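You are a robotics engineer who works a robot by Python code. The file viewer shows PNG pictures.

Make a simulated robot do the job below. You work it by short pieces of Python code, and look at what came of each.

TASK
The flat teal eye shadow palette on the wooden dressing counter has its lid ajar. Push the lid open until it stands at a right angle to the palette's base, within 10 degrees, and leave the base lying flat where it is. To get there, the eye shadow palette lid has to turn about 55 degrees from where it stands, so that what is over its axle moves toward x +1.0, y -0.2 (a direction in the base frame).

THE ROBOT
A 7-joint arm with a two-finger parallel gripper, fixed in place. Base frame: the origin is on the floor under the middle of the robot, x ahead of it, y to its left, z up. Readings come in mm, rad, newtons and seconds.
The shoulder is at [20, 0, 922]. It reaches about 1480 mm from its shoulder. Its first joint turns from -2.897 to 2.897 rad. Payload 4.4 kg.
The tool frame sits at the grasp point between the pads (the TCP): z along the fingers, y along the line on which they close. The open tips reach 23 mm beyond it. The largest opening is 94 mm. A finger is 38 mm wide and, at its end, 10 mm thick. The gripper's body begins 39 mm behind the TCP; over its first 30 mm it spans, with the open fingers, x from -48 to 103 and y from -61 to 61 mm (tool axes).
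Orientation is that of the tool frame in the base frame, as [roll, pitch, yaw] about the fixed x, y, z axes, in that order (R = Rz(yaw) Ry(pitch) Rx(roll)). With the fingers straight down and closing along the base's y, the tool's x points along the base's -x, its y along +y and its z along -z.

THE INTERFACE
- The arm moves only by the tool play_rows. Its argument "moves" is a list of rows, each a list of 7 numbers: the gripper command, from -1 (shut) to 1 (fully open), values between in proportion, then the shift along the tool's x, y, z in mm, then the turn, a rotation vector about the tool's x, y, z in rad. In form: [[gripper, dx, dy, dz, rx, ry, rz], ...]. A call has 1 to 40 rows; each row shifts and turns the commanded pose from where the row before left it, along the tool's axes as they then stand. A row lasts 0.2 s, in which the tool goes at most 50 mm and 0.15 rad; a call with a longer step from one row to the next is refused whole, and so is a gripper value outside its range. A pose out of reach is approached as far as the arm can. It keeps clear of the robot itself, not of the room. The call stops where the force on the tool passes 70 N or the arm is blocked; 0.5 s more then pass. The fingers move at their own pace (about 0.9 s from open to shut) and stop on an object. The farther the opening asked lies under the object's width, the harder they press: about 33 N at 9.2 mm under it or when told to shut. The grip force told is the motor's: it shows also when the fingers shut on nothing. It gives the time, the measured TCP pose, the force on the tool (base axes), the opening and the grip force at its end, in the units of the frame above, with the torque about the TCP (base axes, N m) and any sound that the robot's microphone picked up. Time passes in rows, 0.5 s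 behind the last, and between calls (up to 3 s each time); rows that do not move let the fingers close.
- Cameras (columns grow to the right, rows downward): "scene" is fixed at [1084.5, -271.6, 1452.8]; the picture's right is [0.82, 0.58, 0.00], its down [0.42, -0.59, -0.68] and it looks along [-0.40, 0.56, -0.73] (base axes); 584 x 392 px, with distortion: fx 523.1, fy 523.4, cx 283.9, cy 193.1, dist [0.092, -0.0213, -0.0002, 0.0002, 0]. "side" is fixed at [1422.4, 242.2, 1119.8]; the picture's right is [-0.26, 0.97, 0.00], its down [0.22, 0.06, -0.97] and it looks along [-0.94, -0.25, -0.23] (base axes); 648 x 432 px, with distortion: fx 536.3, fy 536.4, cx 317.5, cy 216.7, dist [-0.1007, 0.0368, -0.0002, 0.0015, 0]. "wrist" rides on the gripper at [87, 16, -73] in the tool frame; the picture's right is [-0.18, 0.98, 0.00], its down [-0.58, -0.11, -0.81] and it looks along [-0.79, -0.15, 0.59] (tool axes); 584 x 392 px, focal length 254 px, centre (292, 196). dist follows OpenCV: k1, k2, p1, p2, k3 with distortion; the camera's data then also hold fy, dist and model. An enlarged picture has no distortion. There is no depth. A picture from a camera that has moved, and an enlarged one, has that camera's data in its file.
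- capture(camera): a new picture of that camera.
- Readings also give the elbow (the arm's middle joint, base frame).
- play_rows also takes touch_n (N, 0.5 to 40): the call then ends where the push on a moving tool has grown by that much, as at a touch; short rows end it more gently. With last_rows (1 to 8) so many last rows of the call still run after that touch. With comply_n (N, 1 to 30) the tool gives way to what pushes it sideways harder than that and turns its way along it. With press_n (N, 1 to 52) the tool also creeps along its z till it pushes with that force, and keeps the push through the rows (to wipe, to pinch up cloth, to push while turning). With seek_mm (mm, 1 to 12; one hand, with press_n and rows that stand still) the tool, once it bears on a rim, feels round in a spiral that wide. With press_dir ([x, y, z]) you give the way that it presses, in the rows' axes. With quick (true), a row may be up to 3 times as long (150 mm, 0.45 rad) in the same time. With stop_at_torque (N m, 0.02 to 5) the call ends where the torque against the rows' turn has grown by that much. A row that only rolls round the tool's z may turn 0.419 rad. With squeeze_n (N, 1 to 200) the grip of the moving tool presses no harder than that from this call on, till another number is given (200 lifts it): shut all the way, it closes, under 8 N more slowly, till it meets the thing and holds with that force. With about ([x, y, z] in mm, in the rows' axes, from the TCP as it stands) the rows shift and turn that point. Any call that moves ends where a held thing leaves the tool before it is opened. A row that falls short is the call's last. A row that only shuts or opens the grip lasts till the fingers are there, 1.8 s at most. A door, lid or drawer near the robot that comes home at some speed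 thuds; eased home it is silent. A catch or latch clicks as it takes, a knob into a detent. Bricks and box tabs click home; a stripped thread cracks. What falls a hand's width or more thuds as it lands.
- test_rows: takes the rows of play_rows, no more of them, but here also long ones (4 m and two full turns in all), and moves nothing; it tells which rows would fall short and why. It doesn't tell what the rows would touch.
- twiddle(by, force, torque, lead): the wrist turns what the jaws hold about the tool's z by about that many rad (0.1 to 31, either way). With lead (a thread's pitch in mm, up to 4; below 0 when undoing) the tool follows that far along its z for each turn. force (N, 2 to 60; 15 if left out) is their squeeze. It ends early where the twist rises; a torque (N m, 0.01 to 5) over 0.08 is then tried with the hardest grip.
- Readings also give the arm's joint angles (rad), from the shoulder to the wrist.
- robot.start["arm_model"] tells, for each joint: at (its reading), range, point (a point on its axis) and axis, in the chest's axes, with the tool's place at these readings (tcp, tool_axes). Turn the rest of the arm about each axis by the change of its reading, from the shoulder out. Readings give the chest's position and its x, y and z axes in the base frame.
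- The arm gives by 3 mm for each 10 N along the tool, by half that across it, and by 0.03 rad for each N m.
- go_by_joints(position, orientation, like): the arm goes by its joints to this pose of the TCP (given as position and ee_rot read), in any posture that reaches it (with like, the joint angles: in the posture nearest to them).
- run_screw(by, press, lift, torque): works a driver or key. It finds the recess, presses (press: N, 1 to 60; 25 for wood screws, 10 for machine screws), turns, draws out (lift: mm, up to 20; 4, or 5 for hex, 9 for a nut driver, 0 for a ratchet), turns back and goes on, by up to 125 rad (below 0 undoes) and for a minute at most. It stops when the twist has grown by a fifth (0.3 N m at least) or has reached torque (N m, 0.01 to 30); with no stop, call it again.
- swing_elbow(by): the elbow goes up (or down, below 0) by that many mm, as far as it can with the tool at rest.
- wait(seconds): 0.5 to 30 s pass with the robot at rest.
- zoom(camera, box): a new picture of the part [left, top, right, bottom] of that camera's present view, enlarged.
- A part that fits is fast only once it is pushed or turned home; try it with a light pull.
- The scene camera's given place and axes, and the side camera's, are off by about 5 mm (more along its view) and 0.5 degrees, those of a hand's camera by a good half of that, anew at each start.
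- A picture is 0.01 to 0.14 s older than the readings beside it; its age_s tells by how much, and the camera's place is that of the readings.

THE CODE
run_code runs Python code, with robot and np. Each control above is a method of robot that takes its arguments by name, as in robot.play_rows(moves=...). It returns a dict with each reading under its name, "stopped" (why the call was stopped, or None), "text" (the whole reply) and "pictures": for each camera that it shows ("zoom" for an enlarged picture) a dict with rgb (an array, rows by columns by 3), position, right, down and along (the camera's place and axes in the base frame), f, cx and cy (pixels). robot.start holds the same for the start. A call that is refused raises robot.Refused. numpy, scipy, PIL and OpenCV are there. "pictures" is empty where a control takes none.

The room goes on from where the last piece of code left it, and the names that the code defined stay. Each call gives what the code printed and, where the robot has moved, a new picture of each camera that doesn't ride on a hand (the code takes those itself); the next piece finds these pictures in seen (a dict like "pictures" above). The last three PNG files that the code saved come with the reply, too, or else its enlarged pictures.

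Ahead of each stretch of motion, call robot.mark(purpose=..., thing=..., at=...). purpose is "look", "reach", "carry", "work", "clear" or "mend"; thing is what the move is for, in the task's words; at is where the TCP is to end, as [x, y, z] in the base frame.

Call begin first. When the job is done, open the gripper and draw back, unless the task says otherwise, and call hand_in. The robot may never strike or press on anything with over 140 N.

Request:
begin()

```text
The code runs in /workdir/runs/start0.
clock: 0.0
position: [761.2, 112.3, 1090.2]
ee_rot: [3.141, 0.0, 3.141]
ft_force: [-0.1, 0.3, -0.1]
moment: [0.01, -0.02, 0.0]
finger_gap: 94.1
grasp_force: 0.0
joint angles: [-0.15, 0.086, 0.279, 1.768, 0.0, 1.009, 0.15]
elbow: [213.3, 29.4, 1557.8]
chest position: [0.6, 0.5, 922.7]
chest axes: [[1.0, 0.0, 0.0], [0.0, 1.0, 0.0], [0.0, 0.0, 1.0]]
at 0 s; pictures: scene, side
```

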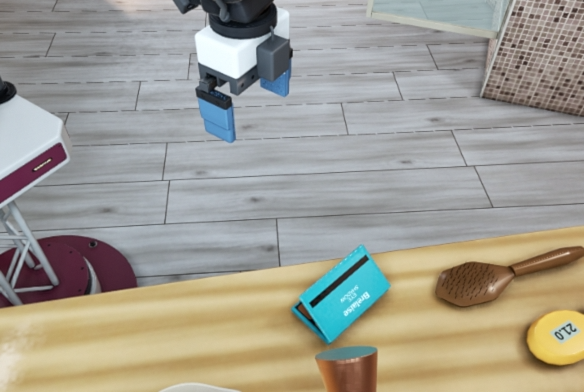

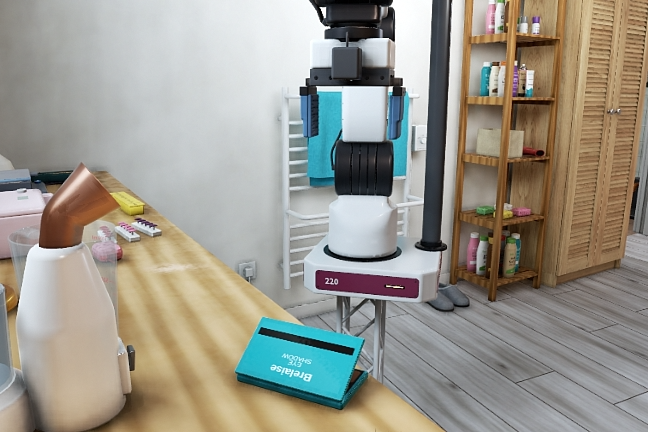

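```python
from PIL import Image
print(robot.start.keys())
for k,v in robot.start['pictures'].items():
    print(k,{a:b for a,b in v.items() if a!='rgb'})
print(robot.start['arm_model'])
z1=robot.zoom(camera='scene',box=[280,235,410,355])
z2=robot.zoom(camera='side',box=[225,305,385,420])
w=robot.capture(camera='wrist')
for n,z in (('z1',z1),('z2',z2),('w',w)):
    for k,v in z['pictures'].items():
        print(n,k,v['rgb'].shape,{a:b for a,b in v.items() if a!='rgb'})
        Image.fromarray(v['rgb']).save(n+'.png')
```

```text
dict_keys(['stopped', 'text', 'clock', 'position', 'ee_rot', 'ft_force', 'moment', 'finger_gap', 'grasp_force', 'joint angles', 'elbow', 'chest position', 'chest axes', 'pictures', 'arm_model'])
scene {'position': array([1084.5, -271.6, 1452.8]), 'right': array([0.8161, 0.578 , 0.    ]), 'down': array([ 0.4211, -0.5946, -0.6849]), 'along': array([-0.3959,  0.5589, -0.7286]), 'f': 523.1, 'cx': 283.9, 'cy': 193.1, 'fy': 523.4, 'dist': array([ 0.092 , -0.0213, -0.0002,  0.0002,  0.    ]), 'model': 'radial', 'age_s': 0.075}
wrist {'position': array([ 673.8,  127.5, 1162.8]), 'right': array([ 0.1848,  0.9827, -0.002 ]), 'down': array([ 0.5804, -0.1075,  0.8072]), 'along': array([ 0.793 , -0.1504, -0.5903]), 'f': 254.0, 'cx': 292.0, 'cy': 196.0, 'age_s': 0.05}
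side {'position': array([1422.4,  242.2, 1119.8]), 'right': array([-0.257 ,  0.9664,  0.    ]), 'down': array([ 0.2247,  0.0597, -0.9726]), 'along': array([-0.9399, -0.25  , -0.2325]), 'f': 536.3, 'cx': 317.5, 'cy': 216.7, 'fy': 536.4, 'dist': array([-0.1007,  0.0368, -0.0002,  0.0015,  0.    ]), 'model': 'radial', 'age_s': 0.105}
{'at': [-0.14975, 0.0857, 0.2789, 1.76819, 0.0, 1.0088, 0.14975], 'range': [[-2.86234, 2.86234], [-1.46608, 2.05949], [-0.45379, 1.65806], [0.03491, 2.56563], [-2.86234, 2.86234], [-2.00713, 2.00713], [-3.00197, 3.00197]], 'point': [[20.0, 0.0, -221.9], [20.0, 0.0, 0.0], [48.6, 4.3, 336.8], [213.0, 29.1, 635.1], [405.9, 58.2, 570.1], [760.9, 111.8, 344.0], [760.9, 111.8, 274.0]], 'axis': [[0.0, 0.0, -1.0], [-0.1492, 0.9888, 0.0], [-0.1492, 0.9888, 0.0], [-0.1492, 0.9888, 0.0], [0.8367, 0.1263, -0.5329], [-0.1493, 0.9888, 0.0], [0.0, 0.0, -1.0]], 'slides': [False, False, False, False, False, False, False], 'tcp': [760.9, 111.8, 167.0], 'tool_axes': [[-1.0, -0.0001, 0.0], [-0.0001, 1.0, 0.0], [0.0, 0.0, -1.0]]}
z1 zoom (391, 584, 3) {'position': array([1084.5, -271.6, 1452.8]), 'right': array([0.8161, 0.578 , 0.    ]), 'down': array([ 0.4211, -0.5946, -0.6849]), 'along': array([-0.3959,  0.5589, -0.7286]), 'f': 1722.5, 'cx': 91.9, 'cy': -137.2, 'age_s': 0.075}
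z2 zoom (436, 648, 3) {'position': array([1422.4,  242.2, 1119.8]), 'right': array([-0.257 ,  0.9664,  0.    ]), 'down': array([ 0.2247,  0.0597, -0.9726]), 'along': array([-0.9399, -0.25  , -0.2325]), 'f': 1976.0, 'cx': 371.5, 'cy': -326.3, 'age_s': 0.105}
w wrist (392, 584, 3) {'position': array([ 673.8,  127.5, 1162.8]), 'right': array([ 0.1848,  0.9827, -0.002 ]), 'down': array([ 0.5804, -0.1075,  0.8072]), 'along': array([ 0.793 , -0.1504, -0.5903]), 'f': 254.0, 'cx': 292.0, 'cy': 196.0, 'age_s': 0.05}
at 0 s; pictures: z1.png, z2.png, w.png
```

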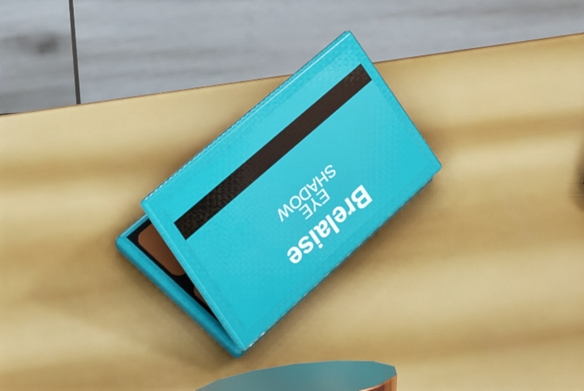

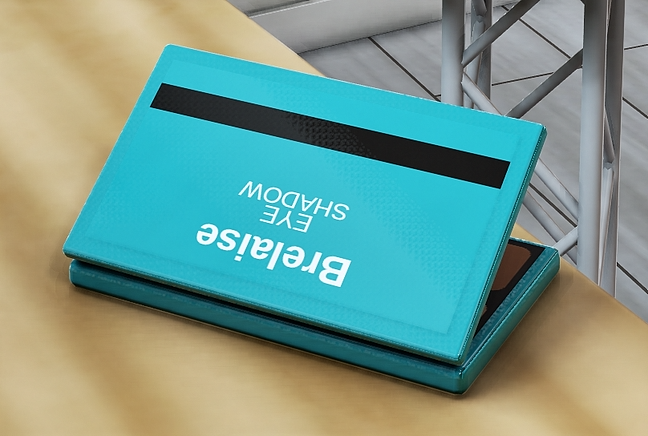

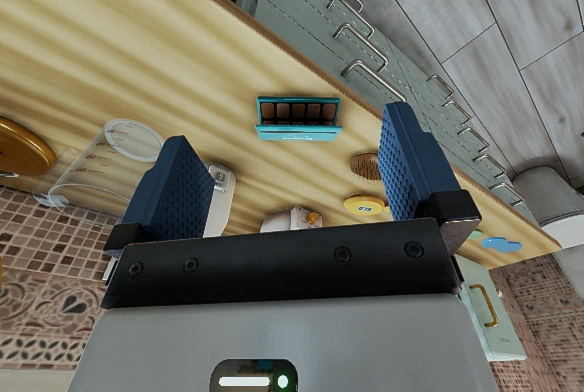

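```python
z3=robot.zoom(camera='wrist',box=[245,85,355,155])
for n,z in (('z3',z3),):
    for k,v in z['pictures'].items():
        print(n,k,v['rgb'].shape,{a:b for a,b in v.items() if a!='rgb'})
Z1=z1['pictures']['zoom'];Z2=z2['pictures']['zoom'];Z3=z3['pictures']['zoom']
for n,Z in (('z1',Z1),('z2',Z2),('z3',Z3)):
    im=Image.fromarray(Z['rgb']); im.resize((im.width*2,im.height*2),Image.LANCZOS).save(n+'.png')
```

```text
z3 zoom (392, 584, 3) {'position': array([ 673.8,  127.5, 1162.8]), 'right': array([ 0.1848,  0.9827, -0.002 ]), 'down': array([ 0.5804, -0.1075,  0.8072]), 'along': array([ 0.793 , -0.1504, -0.5903]), 'f': 1348.6, 'cx': 249.5, 'cy': 599.5, 'age_s': 0.05}
at 0 s; pictures: z1.png, z2.png, z3.png
```

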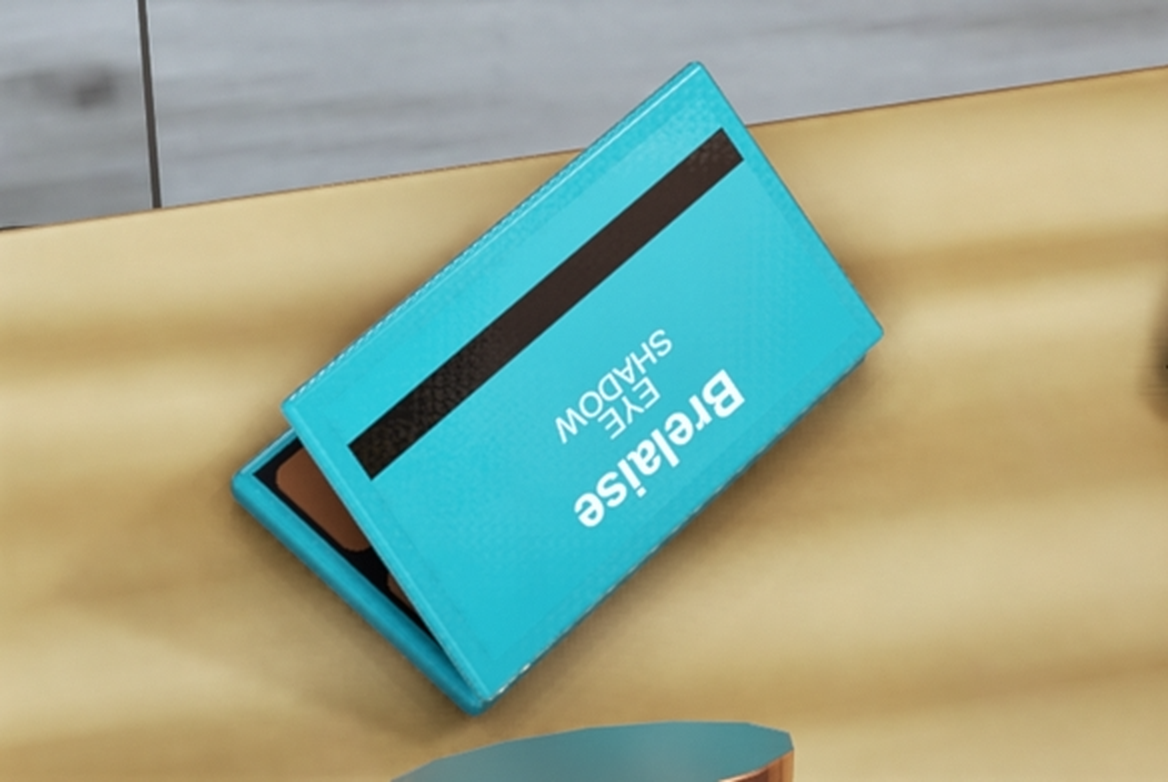

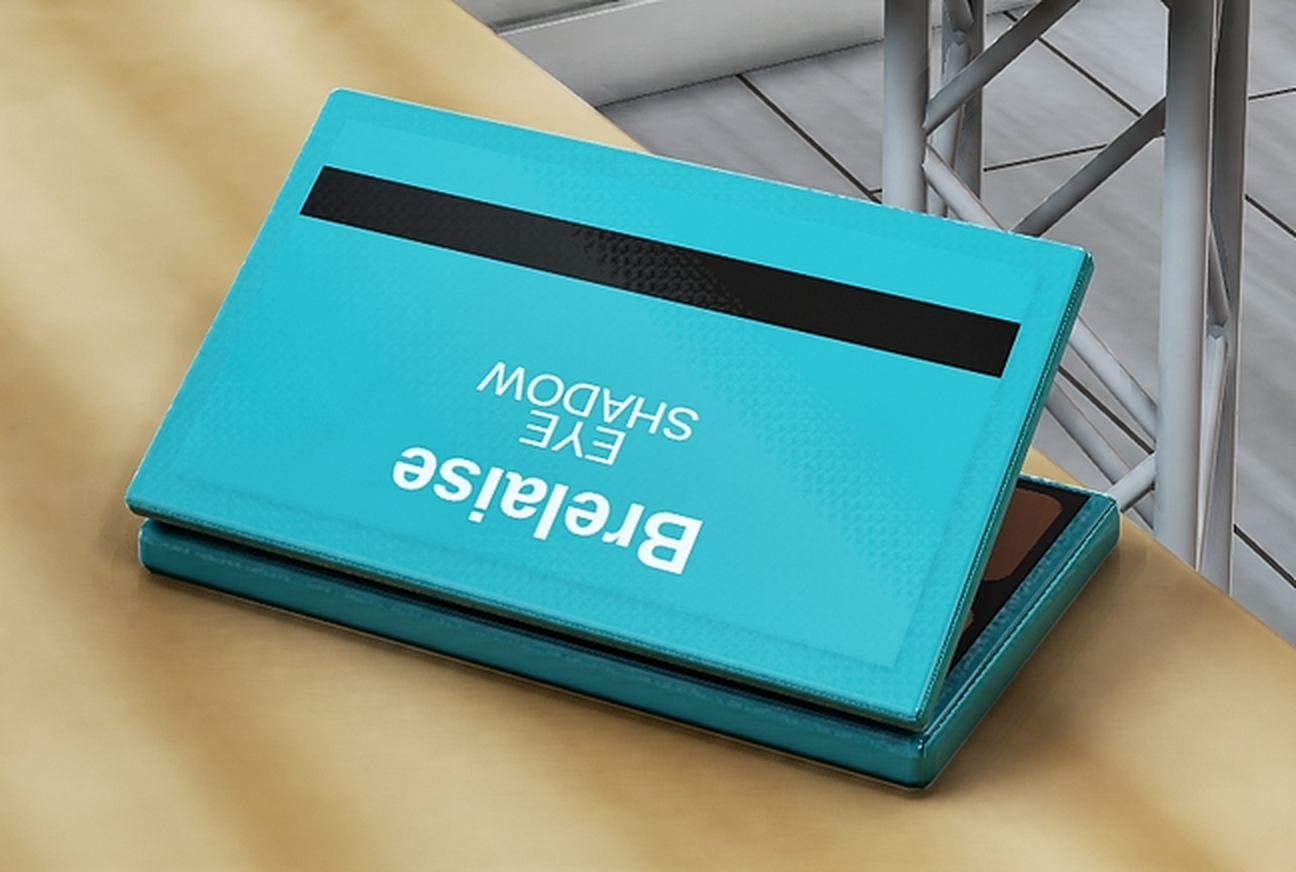

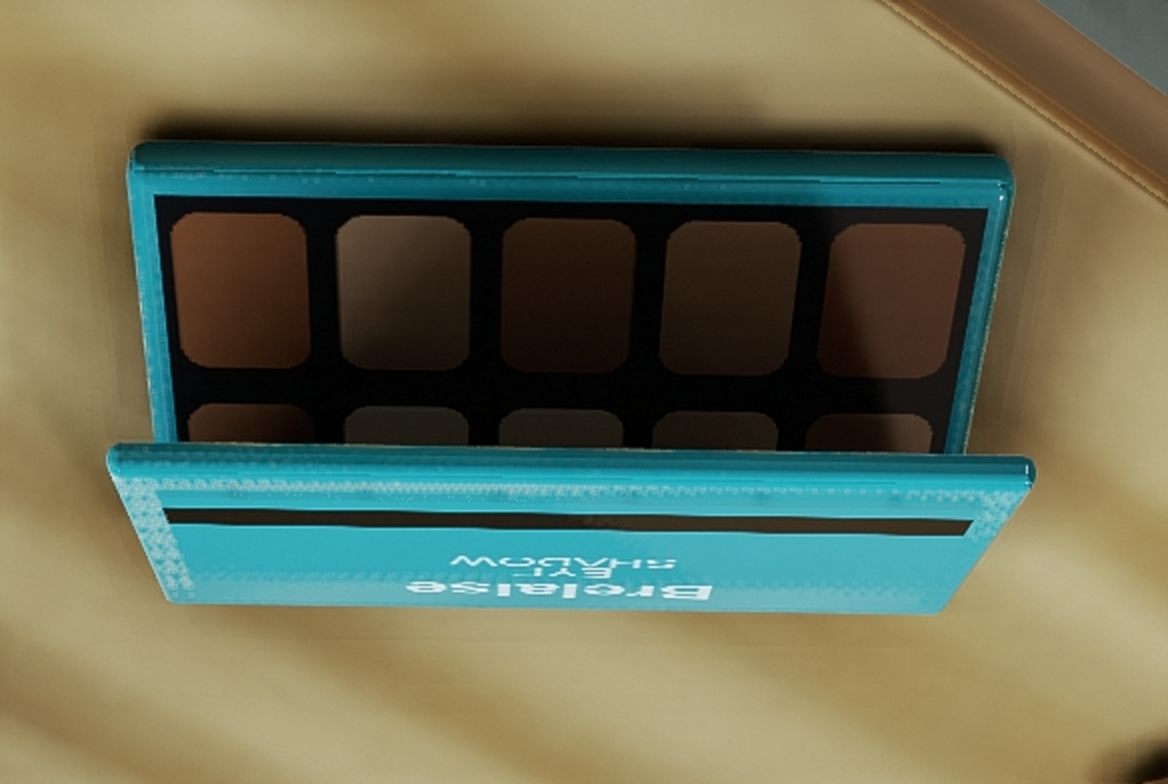

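```python
def ray(C,uv,s=2):
    u=(uv[0]+0.5)/s-0.5; v=(uv[1]+0.5)/s-0.5
    d=C['along']+C['right']*(u-C['cx'])/C['f']+C['down']*(v-C['cy'])/C['f']
    return C['position'],d/np.linalg.norm(d)
def tri(rs):
    A=np.zeros((3,3));b=np.zeros(3)
    for p,d in rs:
        M=np.eye(3)-np.outer(d,d);A+=M;b+=M@p
    x=np.linalg.solve(A,b)
    return x,[round(float(np.linalg.norm(np.cross(x-p,d))),1) for p,d in rs]
def proj(C,P,s=1):
    q=np.asarray(P,float)-C['position']
    z=q@C['along']
    return np.array([(C['cx']+C['f']*(q@C['right'])/z+0.5)*s-0.5,(C['cy']+C['f']*(q@C['down'])/z+0.5)*s-0.5])
pts={
 'stripe top -y':[(346,446),(324,167),(164,508)],
 'stripe bot -y':[(371,480),(300,214),(170,523)],
 'stripe top +y':[(723,127),(1020,324),(974,520)],
 'stripe bot +y':[(744,160),(1001,378),(968,535)],
 'lid free -y':[(286,410),(334,90),(110,465)],
 'lid free +y':[(700,64),(1088,252),(1034,478)],
 'lid hinge -y':[(489,700),(127,500),(168,602)],
 'lid hinge +y':[(884,333),(920,720),(940,612)],
 'base front -y':[(236,480),None,(130,165)],
 'base front +y':[None,(1116,500),(1012,183)],
 'base back bottom -y':[(476,714),(143,567),None],
 'base back bottom +y':[(866,360),(925,789),None],
}
P={}
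for k,v in pts.items():
    rs=[ray(C,uv) for C,uv in zip((Z1,Z2,Z3),v) if uv]
    x,e=tri(rs);P[k]=x
    print(k,x.round(1),e, [tri([rs[i],rs[j]])[0].round(1) for i,j in ((0,1),(0,2),(1,2))] if len(rs)==3 else '')
```

```text
stripe top -y [904.8  38.3 863.7] [2.8, 3.2, 2.9] [array([902.9,  39.9, 861. ]), array([903.5,  37.4, 868.6]), array([907. ,  37.5, 862.2])]
stripe bot -y [911.4  37.  859. ] [2.9, 3.1, 2.9] [array([909.8,  38.7, 856.4]), array([910.1,  36.2, 863.8]), array([913.5,  36. , 857.4])]
stripe top +y [927.5 148.9 863.6] [3.1, 3.2, 3.3] [array([925. , 151.2, 860.8]), array([925.8, 146.5, 869. ]), array([930.6, 148.5, 862.1])]
stripe bot +y [934.1 147.8 858.7] [3.1, 3.1, 3.0] [array([931.5, 149.9, 855.7]), array([932.4, 145.6, 863.9]), array([937.3, 147.6, 857.3])]
lid free -y [892.1  35.1 869.9] [2.3, 2.8, 2.8] [array([890.6,  36.7, 867.6]), array([891.2,  34.3, 874.1]), array([893.7,  34.3, 868.6])]
lid free +y [916.8 156.5 869.9] [2.7, 2.8, 2.9] [array([914.5, 158.5, 867.4]), array([915.4, 154.2, 874.6]), array([919.5, 156.2, 868.5])]
lid hinge -y [948.8  24.1 830.7] [3.1, 3.4, 3.4] [array([947.3,  26. , 827.7]), array([947.1,  23.1, 836.2]), array([951. ,  22.9, 829.1])]
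lid hinge +y [973.4 145.1 830.3] [3.5, 3.5, 3.7] [array([970.8, 147.6, 826.8]), array([971. , 142.4, 836.5]), array([976.8, 144.6, 828.9])]
base front -y [876.9  37.9 829.1] [1.2, 1.2] 
base front +y [905.1 158.7 822.6] [2.0, 2.0] 
base back bottom -y [944.5  27.2 815.9] [2.6, 2.6] 
base back bottom +y [968.4 147.6 814.8] [1.7, 1.7]
at 0 s; pictures: none, as the robot has not moved
```

```python
a=robot.zoom(camera='scene',box=[170,10,320,150])['pictures']['zoom']
b=robot.zoom(camera='side',box=[280,20,420,150])['pictures']['zoom']
for n,Z in (('a',a),('b',b)):
    im=Image.fromarray(Z['rgb']); im.resize((im.width*2,im.height*2),Image.LANCZOS).save(n+'.png')
W=w['pictures']['wrist']
im=Image.fromarray(W['rgb']); im.resize((im.width*2,im.height*2),Image.LANCZOS).save('w.png')
import cv2
def rayd(C,uv):
    K=np.array([[C['f'],0,C['cx']],[0,C.get('fy',C['f']),C['cy']],[0,0,1]])
    n=cv2.undistortPoints(np.array([[uv]],float),K,np.asarray(C.get('dist',np.zeros(5)),float))[0,0]
    d=C['along']+C['right']*n[0]+C['down']*n[1]
    return C['position'],d/np.linalg.norm(d)
S=robot.start['pictures']
print('nozzle',tri([rayd(S['scene'],(347,353)),rayd(S['side'],(100,185))]))
```

```text
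nozzle (array([1009.64661084,  -73.73292363, 1036.04813524]), [1.9, 1.9])
at 0 s; pictures: a.png, b.png, w.png
```

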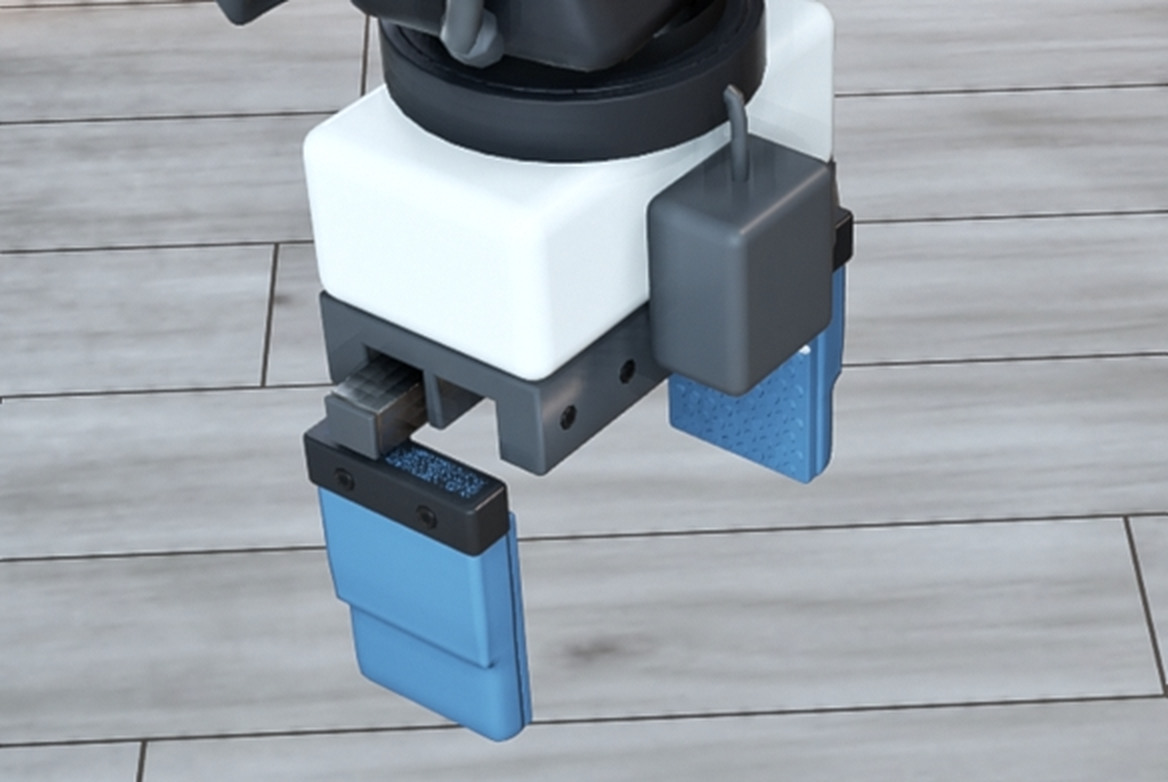

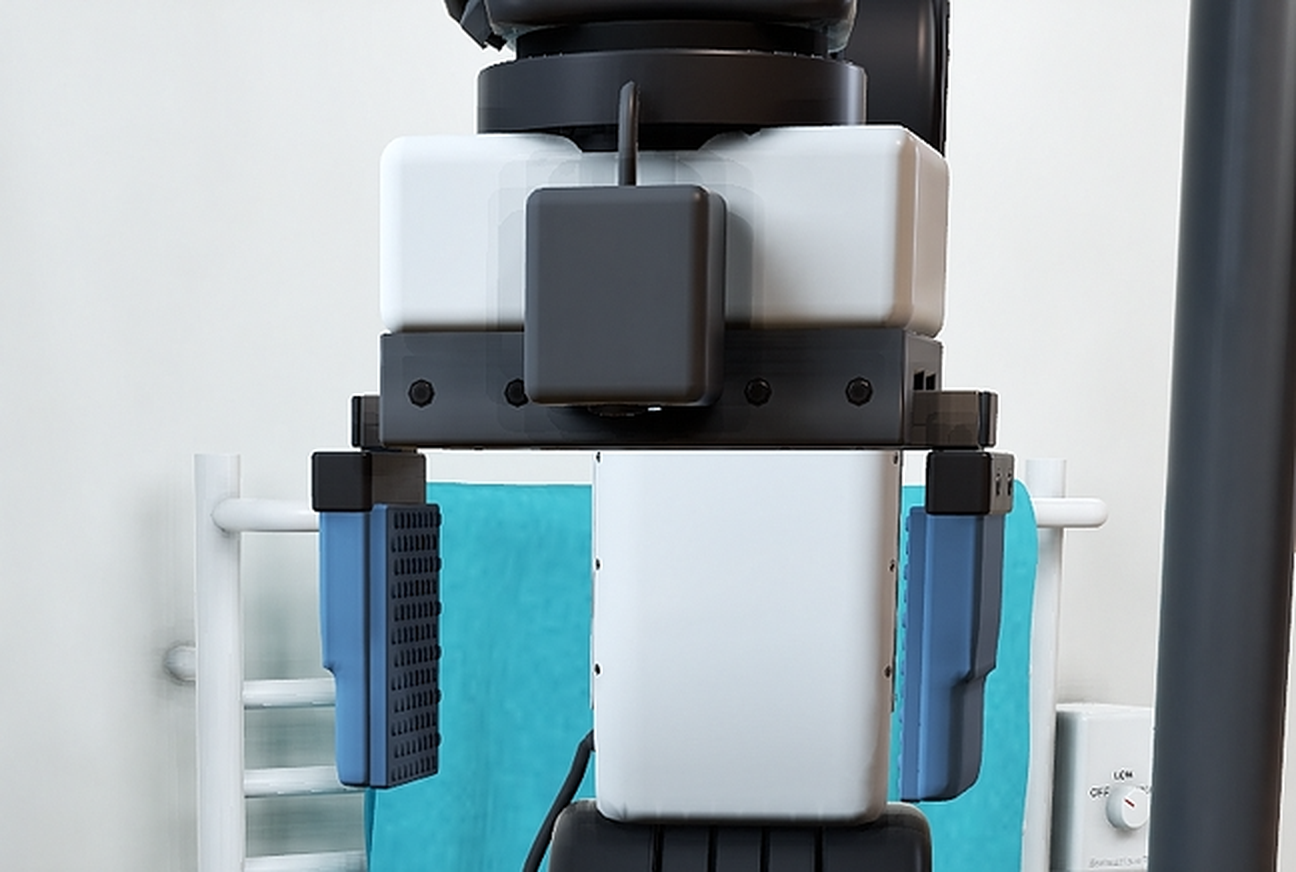

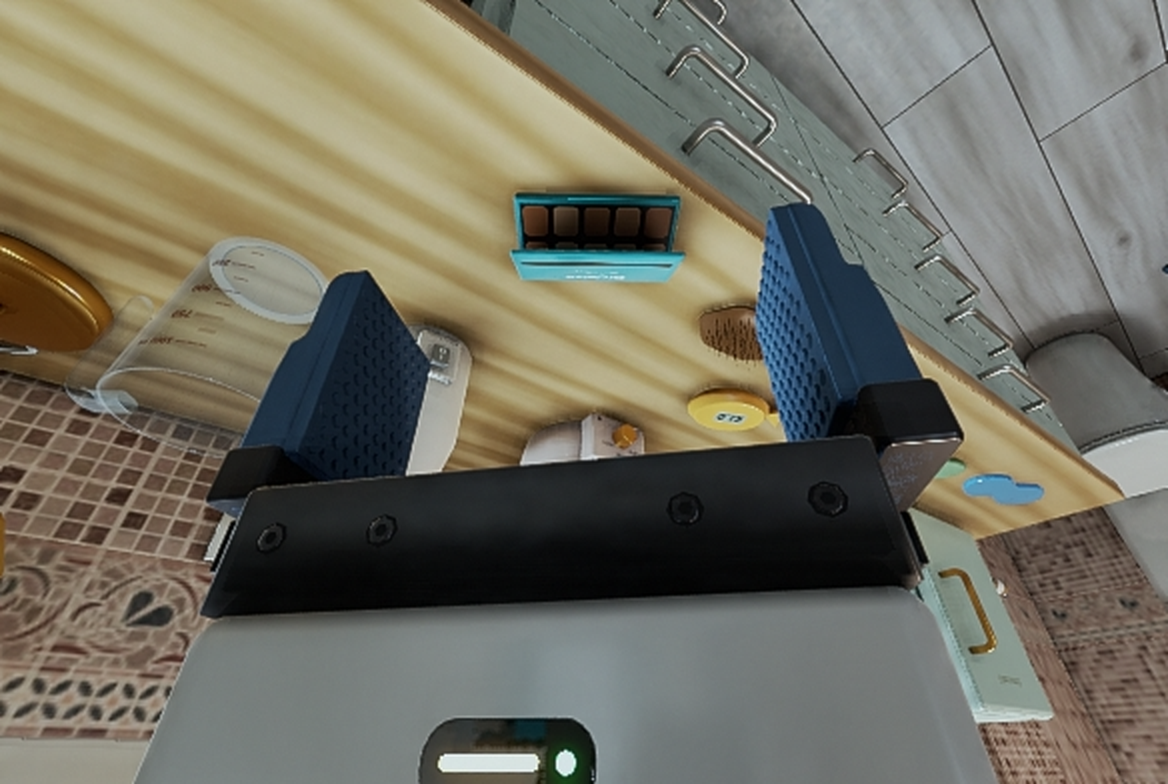

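```python
from scipy.spatial.transform import Rotation as Rot
R0=Rot.from_euler('xyz',robot.start['ee_rot']).as_matrix(); p0=np.array(robot.start['position'])
for sx in (-19,19):
  for sy in (-47,47):
    q=p0+R0@np.array([sx,sy,23])
    print(sx,sy,q.round(1),proj(a,q,2).round(),proj(b,q,2).round(),proj(W,q,2).round())
U=np.array([0.980,-0.1996,0]);U/=np.linalg.norm(U);V=np.array([-U[1],U[0],0]);Zh=np.array([0,0,1.])
O=np.array([956.5,87.4,0])
for k,x in P.items(): print(k,np.array([(x-O)@U,(x-O)@V,x[2]]).round(1))
```

```text
-19 -47 [ 780.2   65.3 1067.2] [534. 703.] [401. 758.] [445. 363.]
-19 47 [ 780.2  159.3 1067.2] [807. 471.] [902. 769.] [775. 322.]
19 -47 [ 742.2   65.3 1067.2] [389. 632.] [452. 744.] [380. 262.]
19 47 [ 742.2  159.3 1067.2] [667. 411.] [928. 753.] [796. 197.]
stripe top -y [-40.9 -58.4 863.7]
stripe bot -y [-34.1 -58.3 859. ]
stripe top +y [-40.7  54.5 863.6]
stripe bot +y [-34.   54.7 858.7]
lid free -y [-52.7 -64.1 869.9]
lid free +y [-52.7  59.7 869.9]
lid hinge -y [  5.1 -63.6 830.7]
lid hinge +y [  5.   59.9 830.3]
base front -y [-68.2 -64.4 829.1]
base front +y [-64.6  59.6 822.6]
base back bottom -y [ 2.000e-01 -6.140e+01  8.159e+02]
base back bottom +y [-4.000e-01  6.130e+01  8.148e+02]
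at 0 s; pictures: none, as the robot has not moved
```

```python
from scipy.spatial.transform import Slerp
O=np.array([956.5,87.4,0])-2.0*V
def Rphi(phi):
    c,s=np.cos(np.radians(phi)),np.sin(np.radians(phi))
    z=c*U-s*Zh; y=V; x=np.cross(y,z)
    return np.column_stack([x,y,z])
def W3(u,z,v=0): return O+u*U+v*V+z*Zh
def tcp_for(u,z,R,v=0): return W3(u,z,v)-R@np.array([-19,0,23.])
def rows_for(p,R,poses,g):
    rows=[]
    for i,(q,Q) in enumerate(poses):
        gi=g[i] if hasattr(g,'__len__') else g
        rows.append([float(gi)]+[float(t) for t in R.T@(q-p)]+[float(t) for t in Rot.from_matrix(R.T@Q).as_rotvec()])
        p,R=q,Q
    return rows
def pose(r): return np.array(r['position'],float),Rot.from_euler('xyz',r['ee_rot']).as_matrix()
def corner(r):
    p,R=pose(r); c=p+R@np.array([-19,0,23.]); return np.array([(c-O)@U,(c-O)@V,c[2]])
Rg=Rphi(60); pg=tcp_for(-78,868,Rg)
sl=Slerp([0,1],Rot.from_matrix([R0,Rg]))
N=11; poses=[]
for i in range(1,N+1):
    t=i/N; s=t*t*(3-2*t)
    poses.append((p0+(pg-p0)*s, sl(s).as_matrix()))
rows=rows_for(p0,R0,poses,-1)
t=robot.test_rows(moves=rows); print(t['text'])
print(pg, np.abs(np.array(rows)).max(0))
```

```text
every row is in reach
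[852.27792122 106.586211   878.41858429] [1.00000000e+00 8.33171556e+00 1.11576362e+00 3.08421086e+01
 7.21043050e-03 7.09707226e-02 2.65957799e-02]
at 0 s; pictures: scene, side
```

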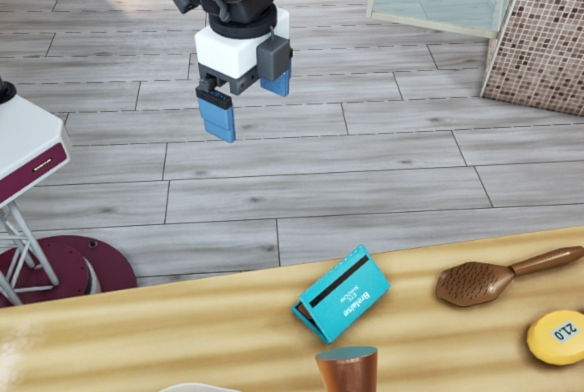

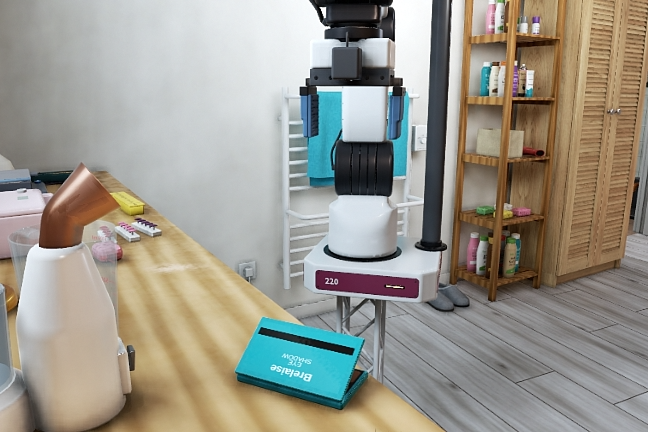

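```python
robot.mark(purpose='reach',thing='eye shadow palette lid',at=[float(x) for x in pg])
r=robot.play_rows(moves=rows); print(r['text']); print(corner(r))
W2=robot.capture(camera='wrist')['pictures']['wrist']
A2=robot.zoom(camera='scene',box=[250,205,410,355])['pictures']['zoom']
B2=robot.zoom(camera='side',box=[225,270,385,420])['pictures']['zoom']
def save2(**kw):
    for n,Z in kw.items():
        im=Image.fromarray(Z['rgb']); im.resize((im.width*2,im.height*2),Image.LANCZOS).save(n+'.png')
save2(w=W2,a=A2,b=B2)
```

```text
clock: 2.7
position: [850.0, 106.8, 876.5]
ee_rot: [3.138, 0.524, 2.944]
ft_force: [-0.4, 0.7, 0.5]
moment: [-0.03, 0.0, -0.02]
finger_gap: 0.0
grasp_force: 25.6
joint angles: [-0.164, 0.136, 0.609, 1.688, -0.696, 0.276, 0.995]
elbow: [325.0, 49.6, 1473.4]
joints allow a turn about the tool's z of: [2.269, -4.189]
chest position: [0.6, 0.5, 922.7]
chest axes: [[1.0, 0.0, 0.0], [0.0, 1.0, 0.0], [0.0, 0.0, 1.0]]
[-8.02710889e+01 -6.93259660e-02  8.66092761e+02]
at 3 s; pictures: scene, side, w.png, a.png, b.png
```

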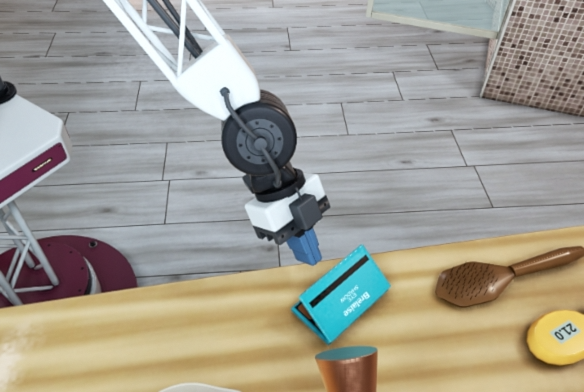

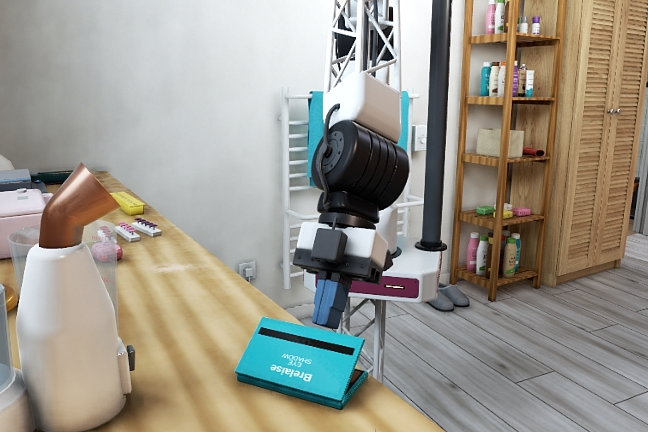

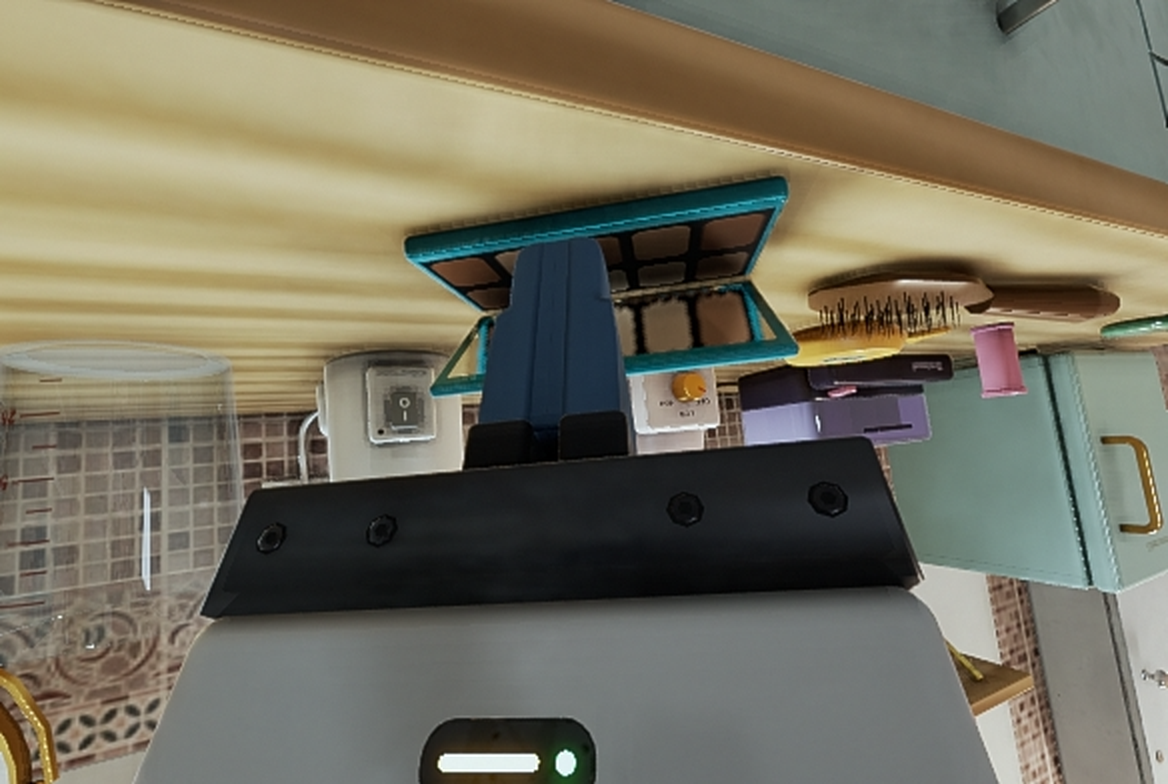

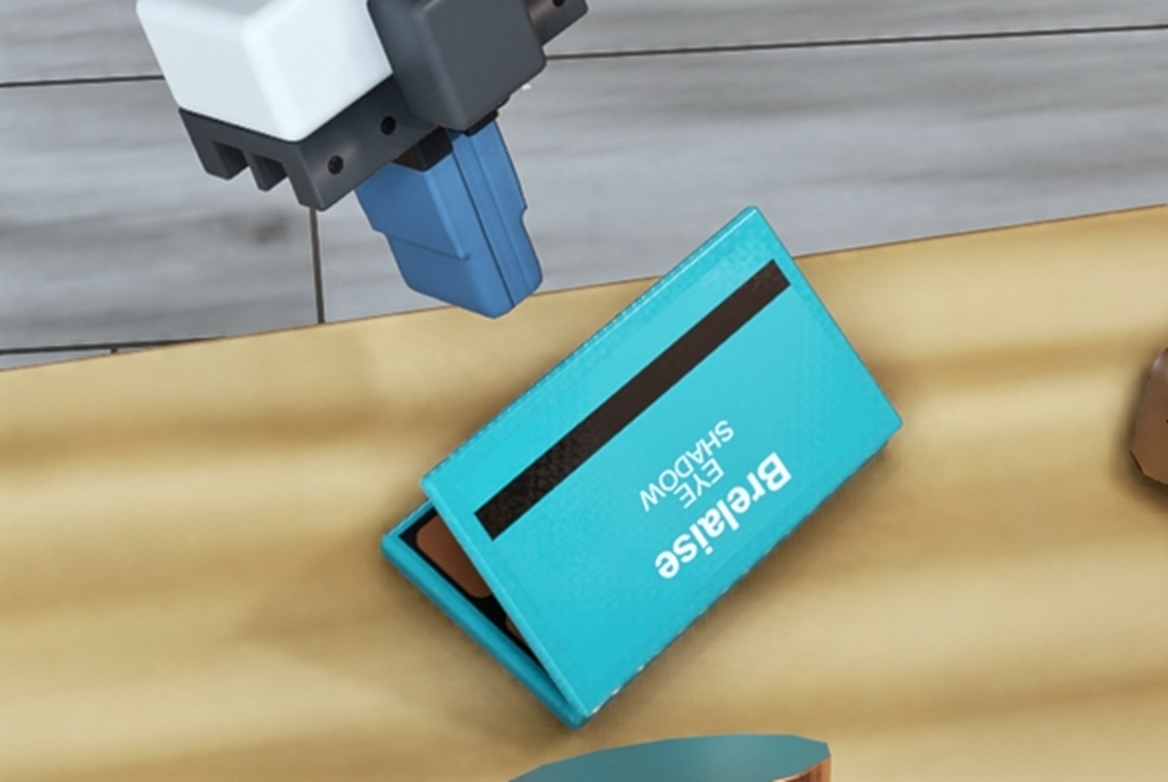

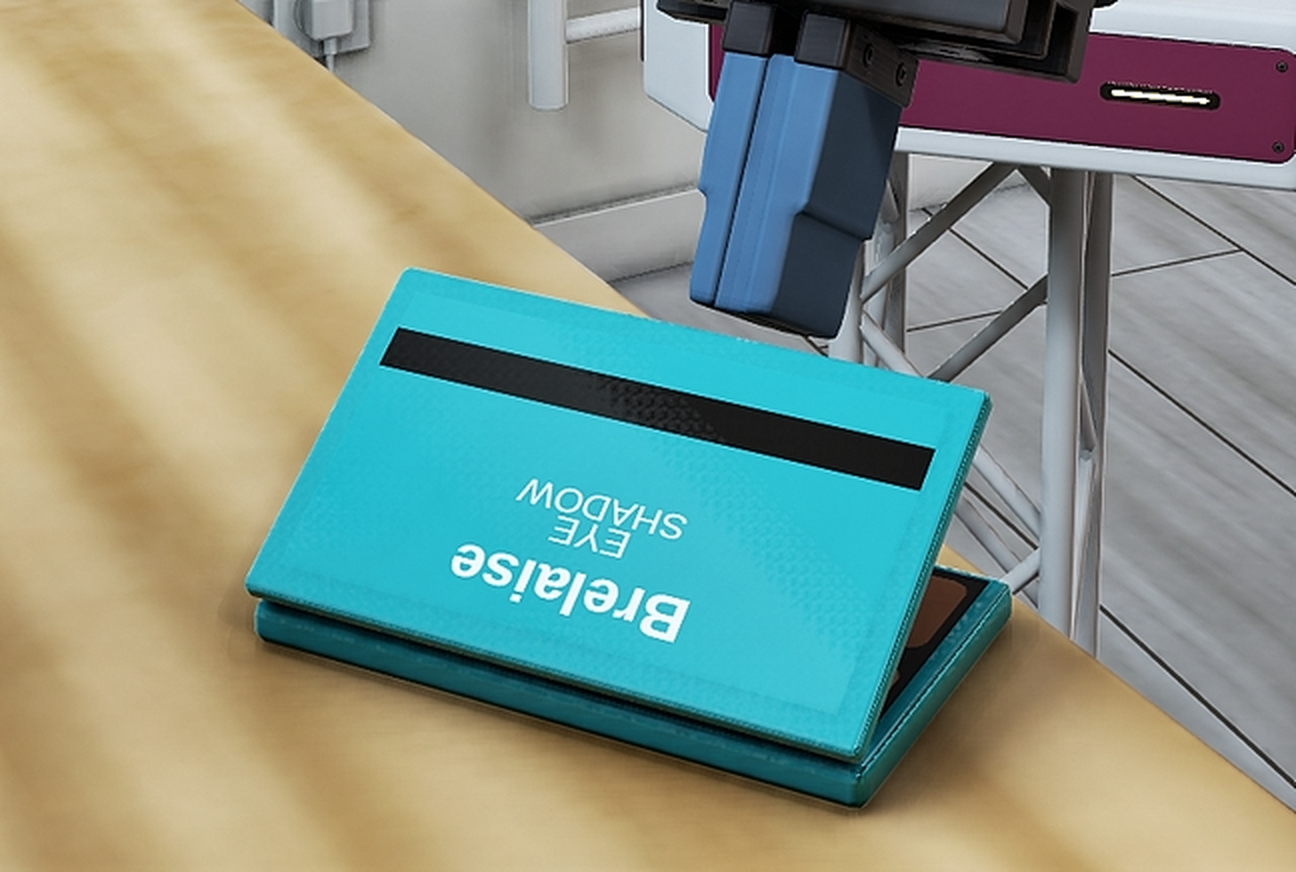

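```python
print(W2['position'])
p,R=pose(r)
c1=p+R@np.array([-19,0,23.])
print('pred',proj(A2,c1,2),proj(B2,c1,2), proj(W2,p+R@np.array([19,0,23.]),2))
x,e=tri([ray(A2,(514,306)),ray(B2,(715,307))]); print('tip tri',x,e,'true',c1,'diff',c1-x)
def uvz(x): return np.array([(x-O)@U,(x-O)@V,x[2]]).round(1)
d=c1-x
for k,v in pts.items():
    if v[0] and v[1]:
        y,e=tri([ray(Z1,v[0]),ray(Z2,v[1])]); print(k,uvz(y+d),e)
C3=robot.zoom(camera='wrist',box=[195,75,410,210])['pictures']['zoom']
save2(w=C3)
```

```text
[743.4 143.6 896.5]
pred [522.01925929 294.42027409] [741.70577503 279.35065793] [573.88942117 228.26624355]
tip tri [877.54050118  97.69231838 861.36737402] [2.3, 2.3] true [877.43078948 101.39248978 866.09276109] diff [-0.1097117   3.7001714   4.72538707]
stripe top -y [-43.9 -51.6 865.7] [2.1, 2.1]
stripe bot -y [-36.9 -51.4 861.2] [2.2, 2.2]
stripe top +y [-44.4  61.8 865.5] [1.9, 1.9]
stripe bot +y [-37.8  61.8 860.4] [1.8, 1.8]
lid free -y [-55.3 -57.2 872.4] [1.7, 1.7]
lid free +y [-56.2  66.9 872.1] [1.6, 1.6]
lid hinge -y [  2.4 -56.4 832.5] [2.2, 2.2]
lid hinge +y [  1.1  67.4 831.5] [2.1, 2.1]
base back bottom -y [-6.000e-01 -5.580e+01  8.206e+02] [2.6, 2.6]
base back bottom +y [ -1.2  66.9 819.5] [1.7, 1.7]
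at 3 s; pictures: w.png
```

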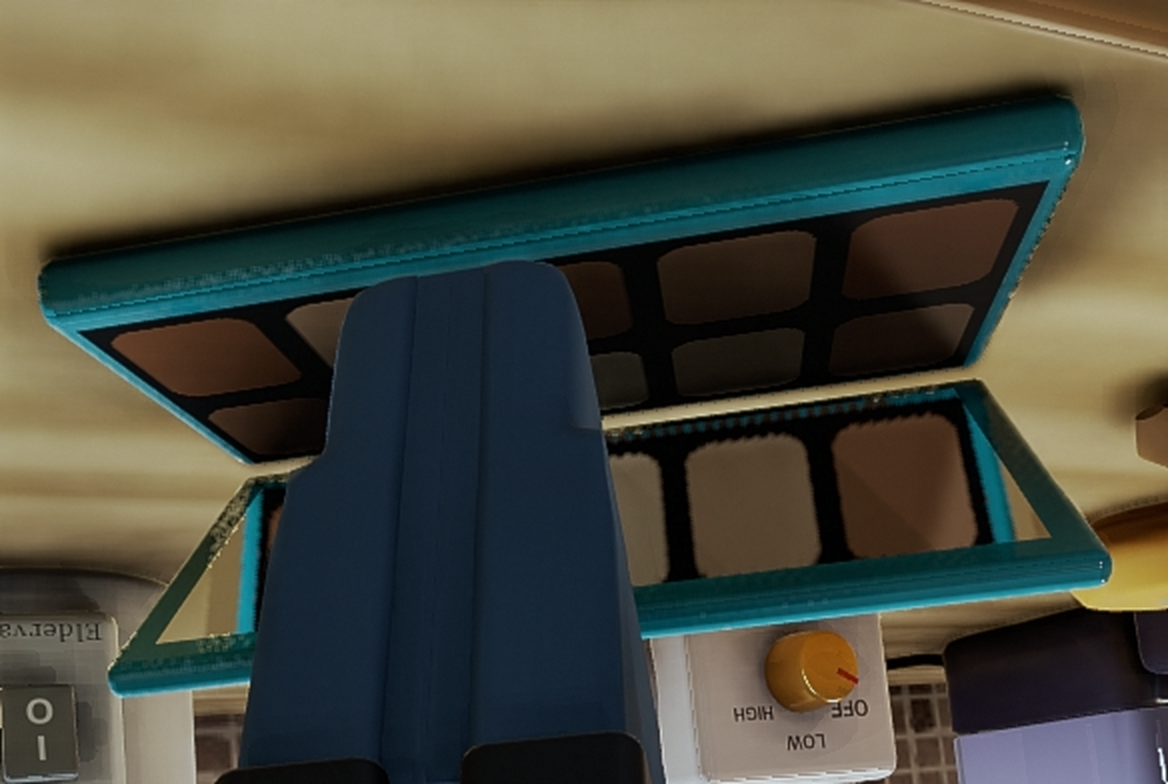

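```python
for k,a_,b_ in (('lid free -y',(110,462),(110,684)),('lid free +y',(1034,472),(1109,572)),('base front -y',(130,165),(43,316)),('base front +y',(1012,183),(1079,155)),('black -y',(155,196),(78,331)),('black +y',(988,209),(1049,181))):
    y,e=tri([ray(Z3,a_),ray(C3,b_)]); print(k,uvz(y),e)
def onv(C,uv,v):
    p,d=ray(C,uv); t=(v-(p-O)@V)/(d@V); return uvz(p+t*d)
def onu(C,uv,u):
    p,d=ray(C,uv); t=(u-(p-O)@U)/(d@U); return uvz(p+t*d)
for uv in ((245,462),(975,365),(243,480),(978,382)): print(onu(C3,uv,-1))
for uv in ((45,258),(1070,95)): print(onu(C3,uv,-68))
```

```text
lid free -y [-51.9 -64.6 870.8] [0.4, 0.4]
lid free +y [-52.5  59.3 871.3] [0.0, 0.0]
base front -y [-67.2 -63.7 826.6] [0.0, 0.0]
base front +y [-66.5  58.8 826.8] [0.0, 0.0]
black -y [-63.4 -60.8 827.7] [0.3, 0.3]
black +y [-63.   56.  827.7] [0.1, 0.1]
[ -1.  -62.6 827.7]
[ -1.   57.7 828.4]
[ -1.  -63.1 830.8]
[ -1.   57.8 831.2]
[-68.  -62.6 819.7]
[-68.   58.3 820.4]
at 3 s; pictures: none, as the robot has not moved
```

```python
from scipy.interpolate import CubicSpline
H=np.array([0.,829.5])
def c1_at(th):
    t=np.radians(th); e=np.array([-np.cos(t),np.sin(t)])
    if th<=60:
        s=np.interp(th,[35,60],[12,9.5]); return H+68*e+s*np.array([.5,-.866])
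    return H+np.interp(th,[60,90],[58.5,56.5])*e
c=corner(r)
way=[(c[0]+2.5,c[2]-1.2),(-72,862),(-65,859),(-58.5,857.3),(-53.5,857.0)]
way+= [tuple(c1_at(t)) for t in np.arange(35.5,66,3.0)]
print(np.round(way,1))
p,R=pose(r)
poses=[(tcp_for(u,z,R),R) for u,z in way]
rows=rows_for(p,R,poses,-1)
robot.mark(purpose='work',thing='eye shadow palette lid',at=[float(x) for x in poses[-1][0]])
r=robot.play_rows(moves=rows); print(r['text']); print(corner(r))
C4=robot.zoom(camera='wrist',box=[150,60,450,260])['pictures']['zoom']
A3=robot.zoom(camera='scene',box=[250,205,410,355])['pictures']['zoom']
B3=robot.zoom(camera='side',box=[225,270,385,420])['pictures']['zoom']
save2(w=C4,a=A3,b=B3)
```

```text
[[-77.8 864.9]
 [-72.  862. ]
 [-65.  859. ]
 [-58.5 857.3]
 [-53.5 857. ]
 [-49.4 858.6]
 [-47.4 861.7]
 [-45.3 864.7]
 [-43.  867.6]
 [-40.6 870.3]
 [-38.  872.9]
 [-35.4 875.4]
 [-32.6 877.7]
 [-29.7 879.8]
 [-26.9 881.2]
 [-24.1 882.4]]
clock: 6.4
position: [907.4, 95.6, 893.6]
ee_rot: [3.14, 0.523, 2.943]
ft_force: [-0.5, -0.2, 0.7]
moment: [0.0, 0.02, -0.02]
finger_gap: 0.0
grasp_force: 26.2
joint angles: [-0.14, 0.23, 0.52, 1.632, -0.569, 0.307, 0.841]
elbow: [360.1, 48.4, 1463.4]
joints allow a turn about the tool's z of: [2.269, -3.84]
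chest position: [0.6, 0.5, 922.7]
chest axes: [[1.0, 0.0, 0.0], [0.0, 1.0, 0.0], [0.0, 0.0, 1.0]]
[-2.18006833e+01  3.37674160e-01  8.83164704e+02]
at 6 s; pictures: scene, side, w.png, a.png, b.png
```

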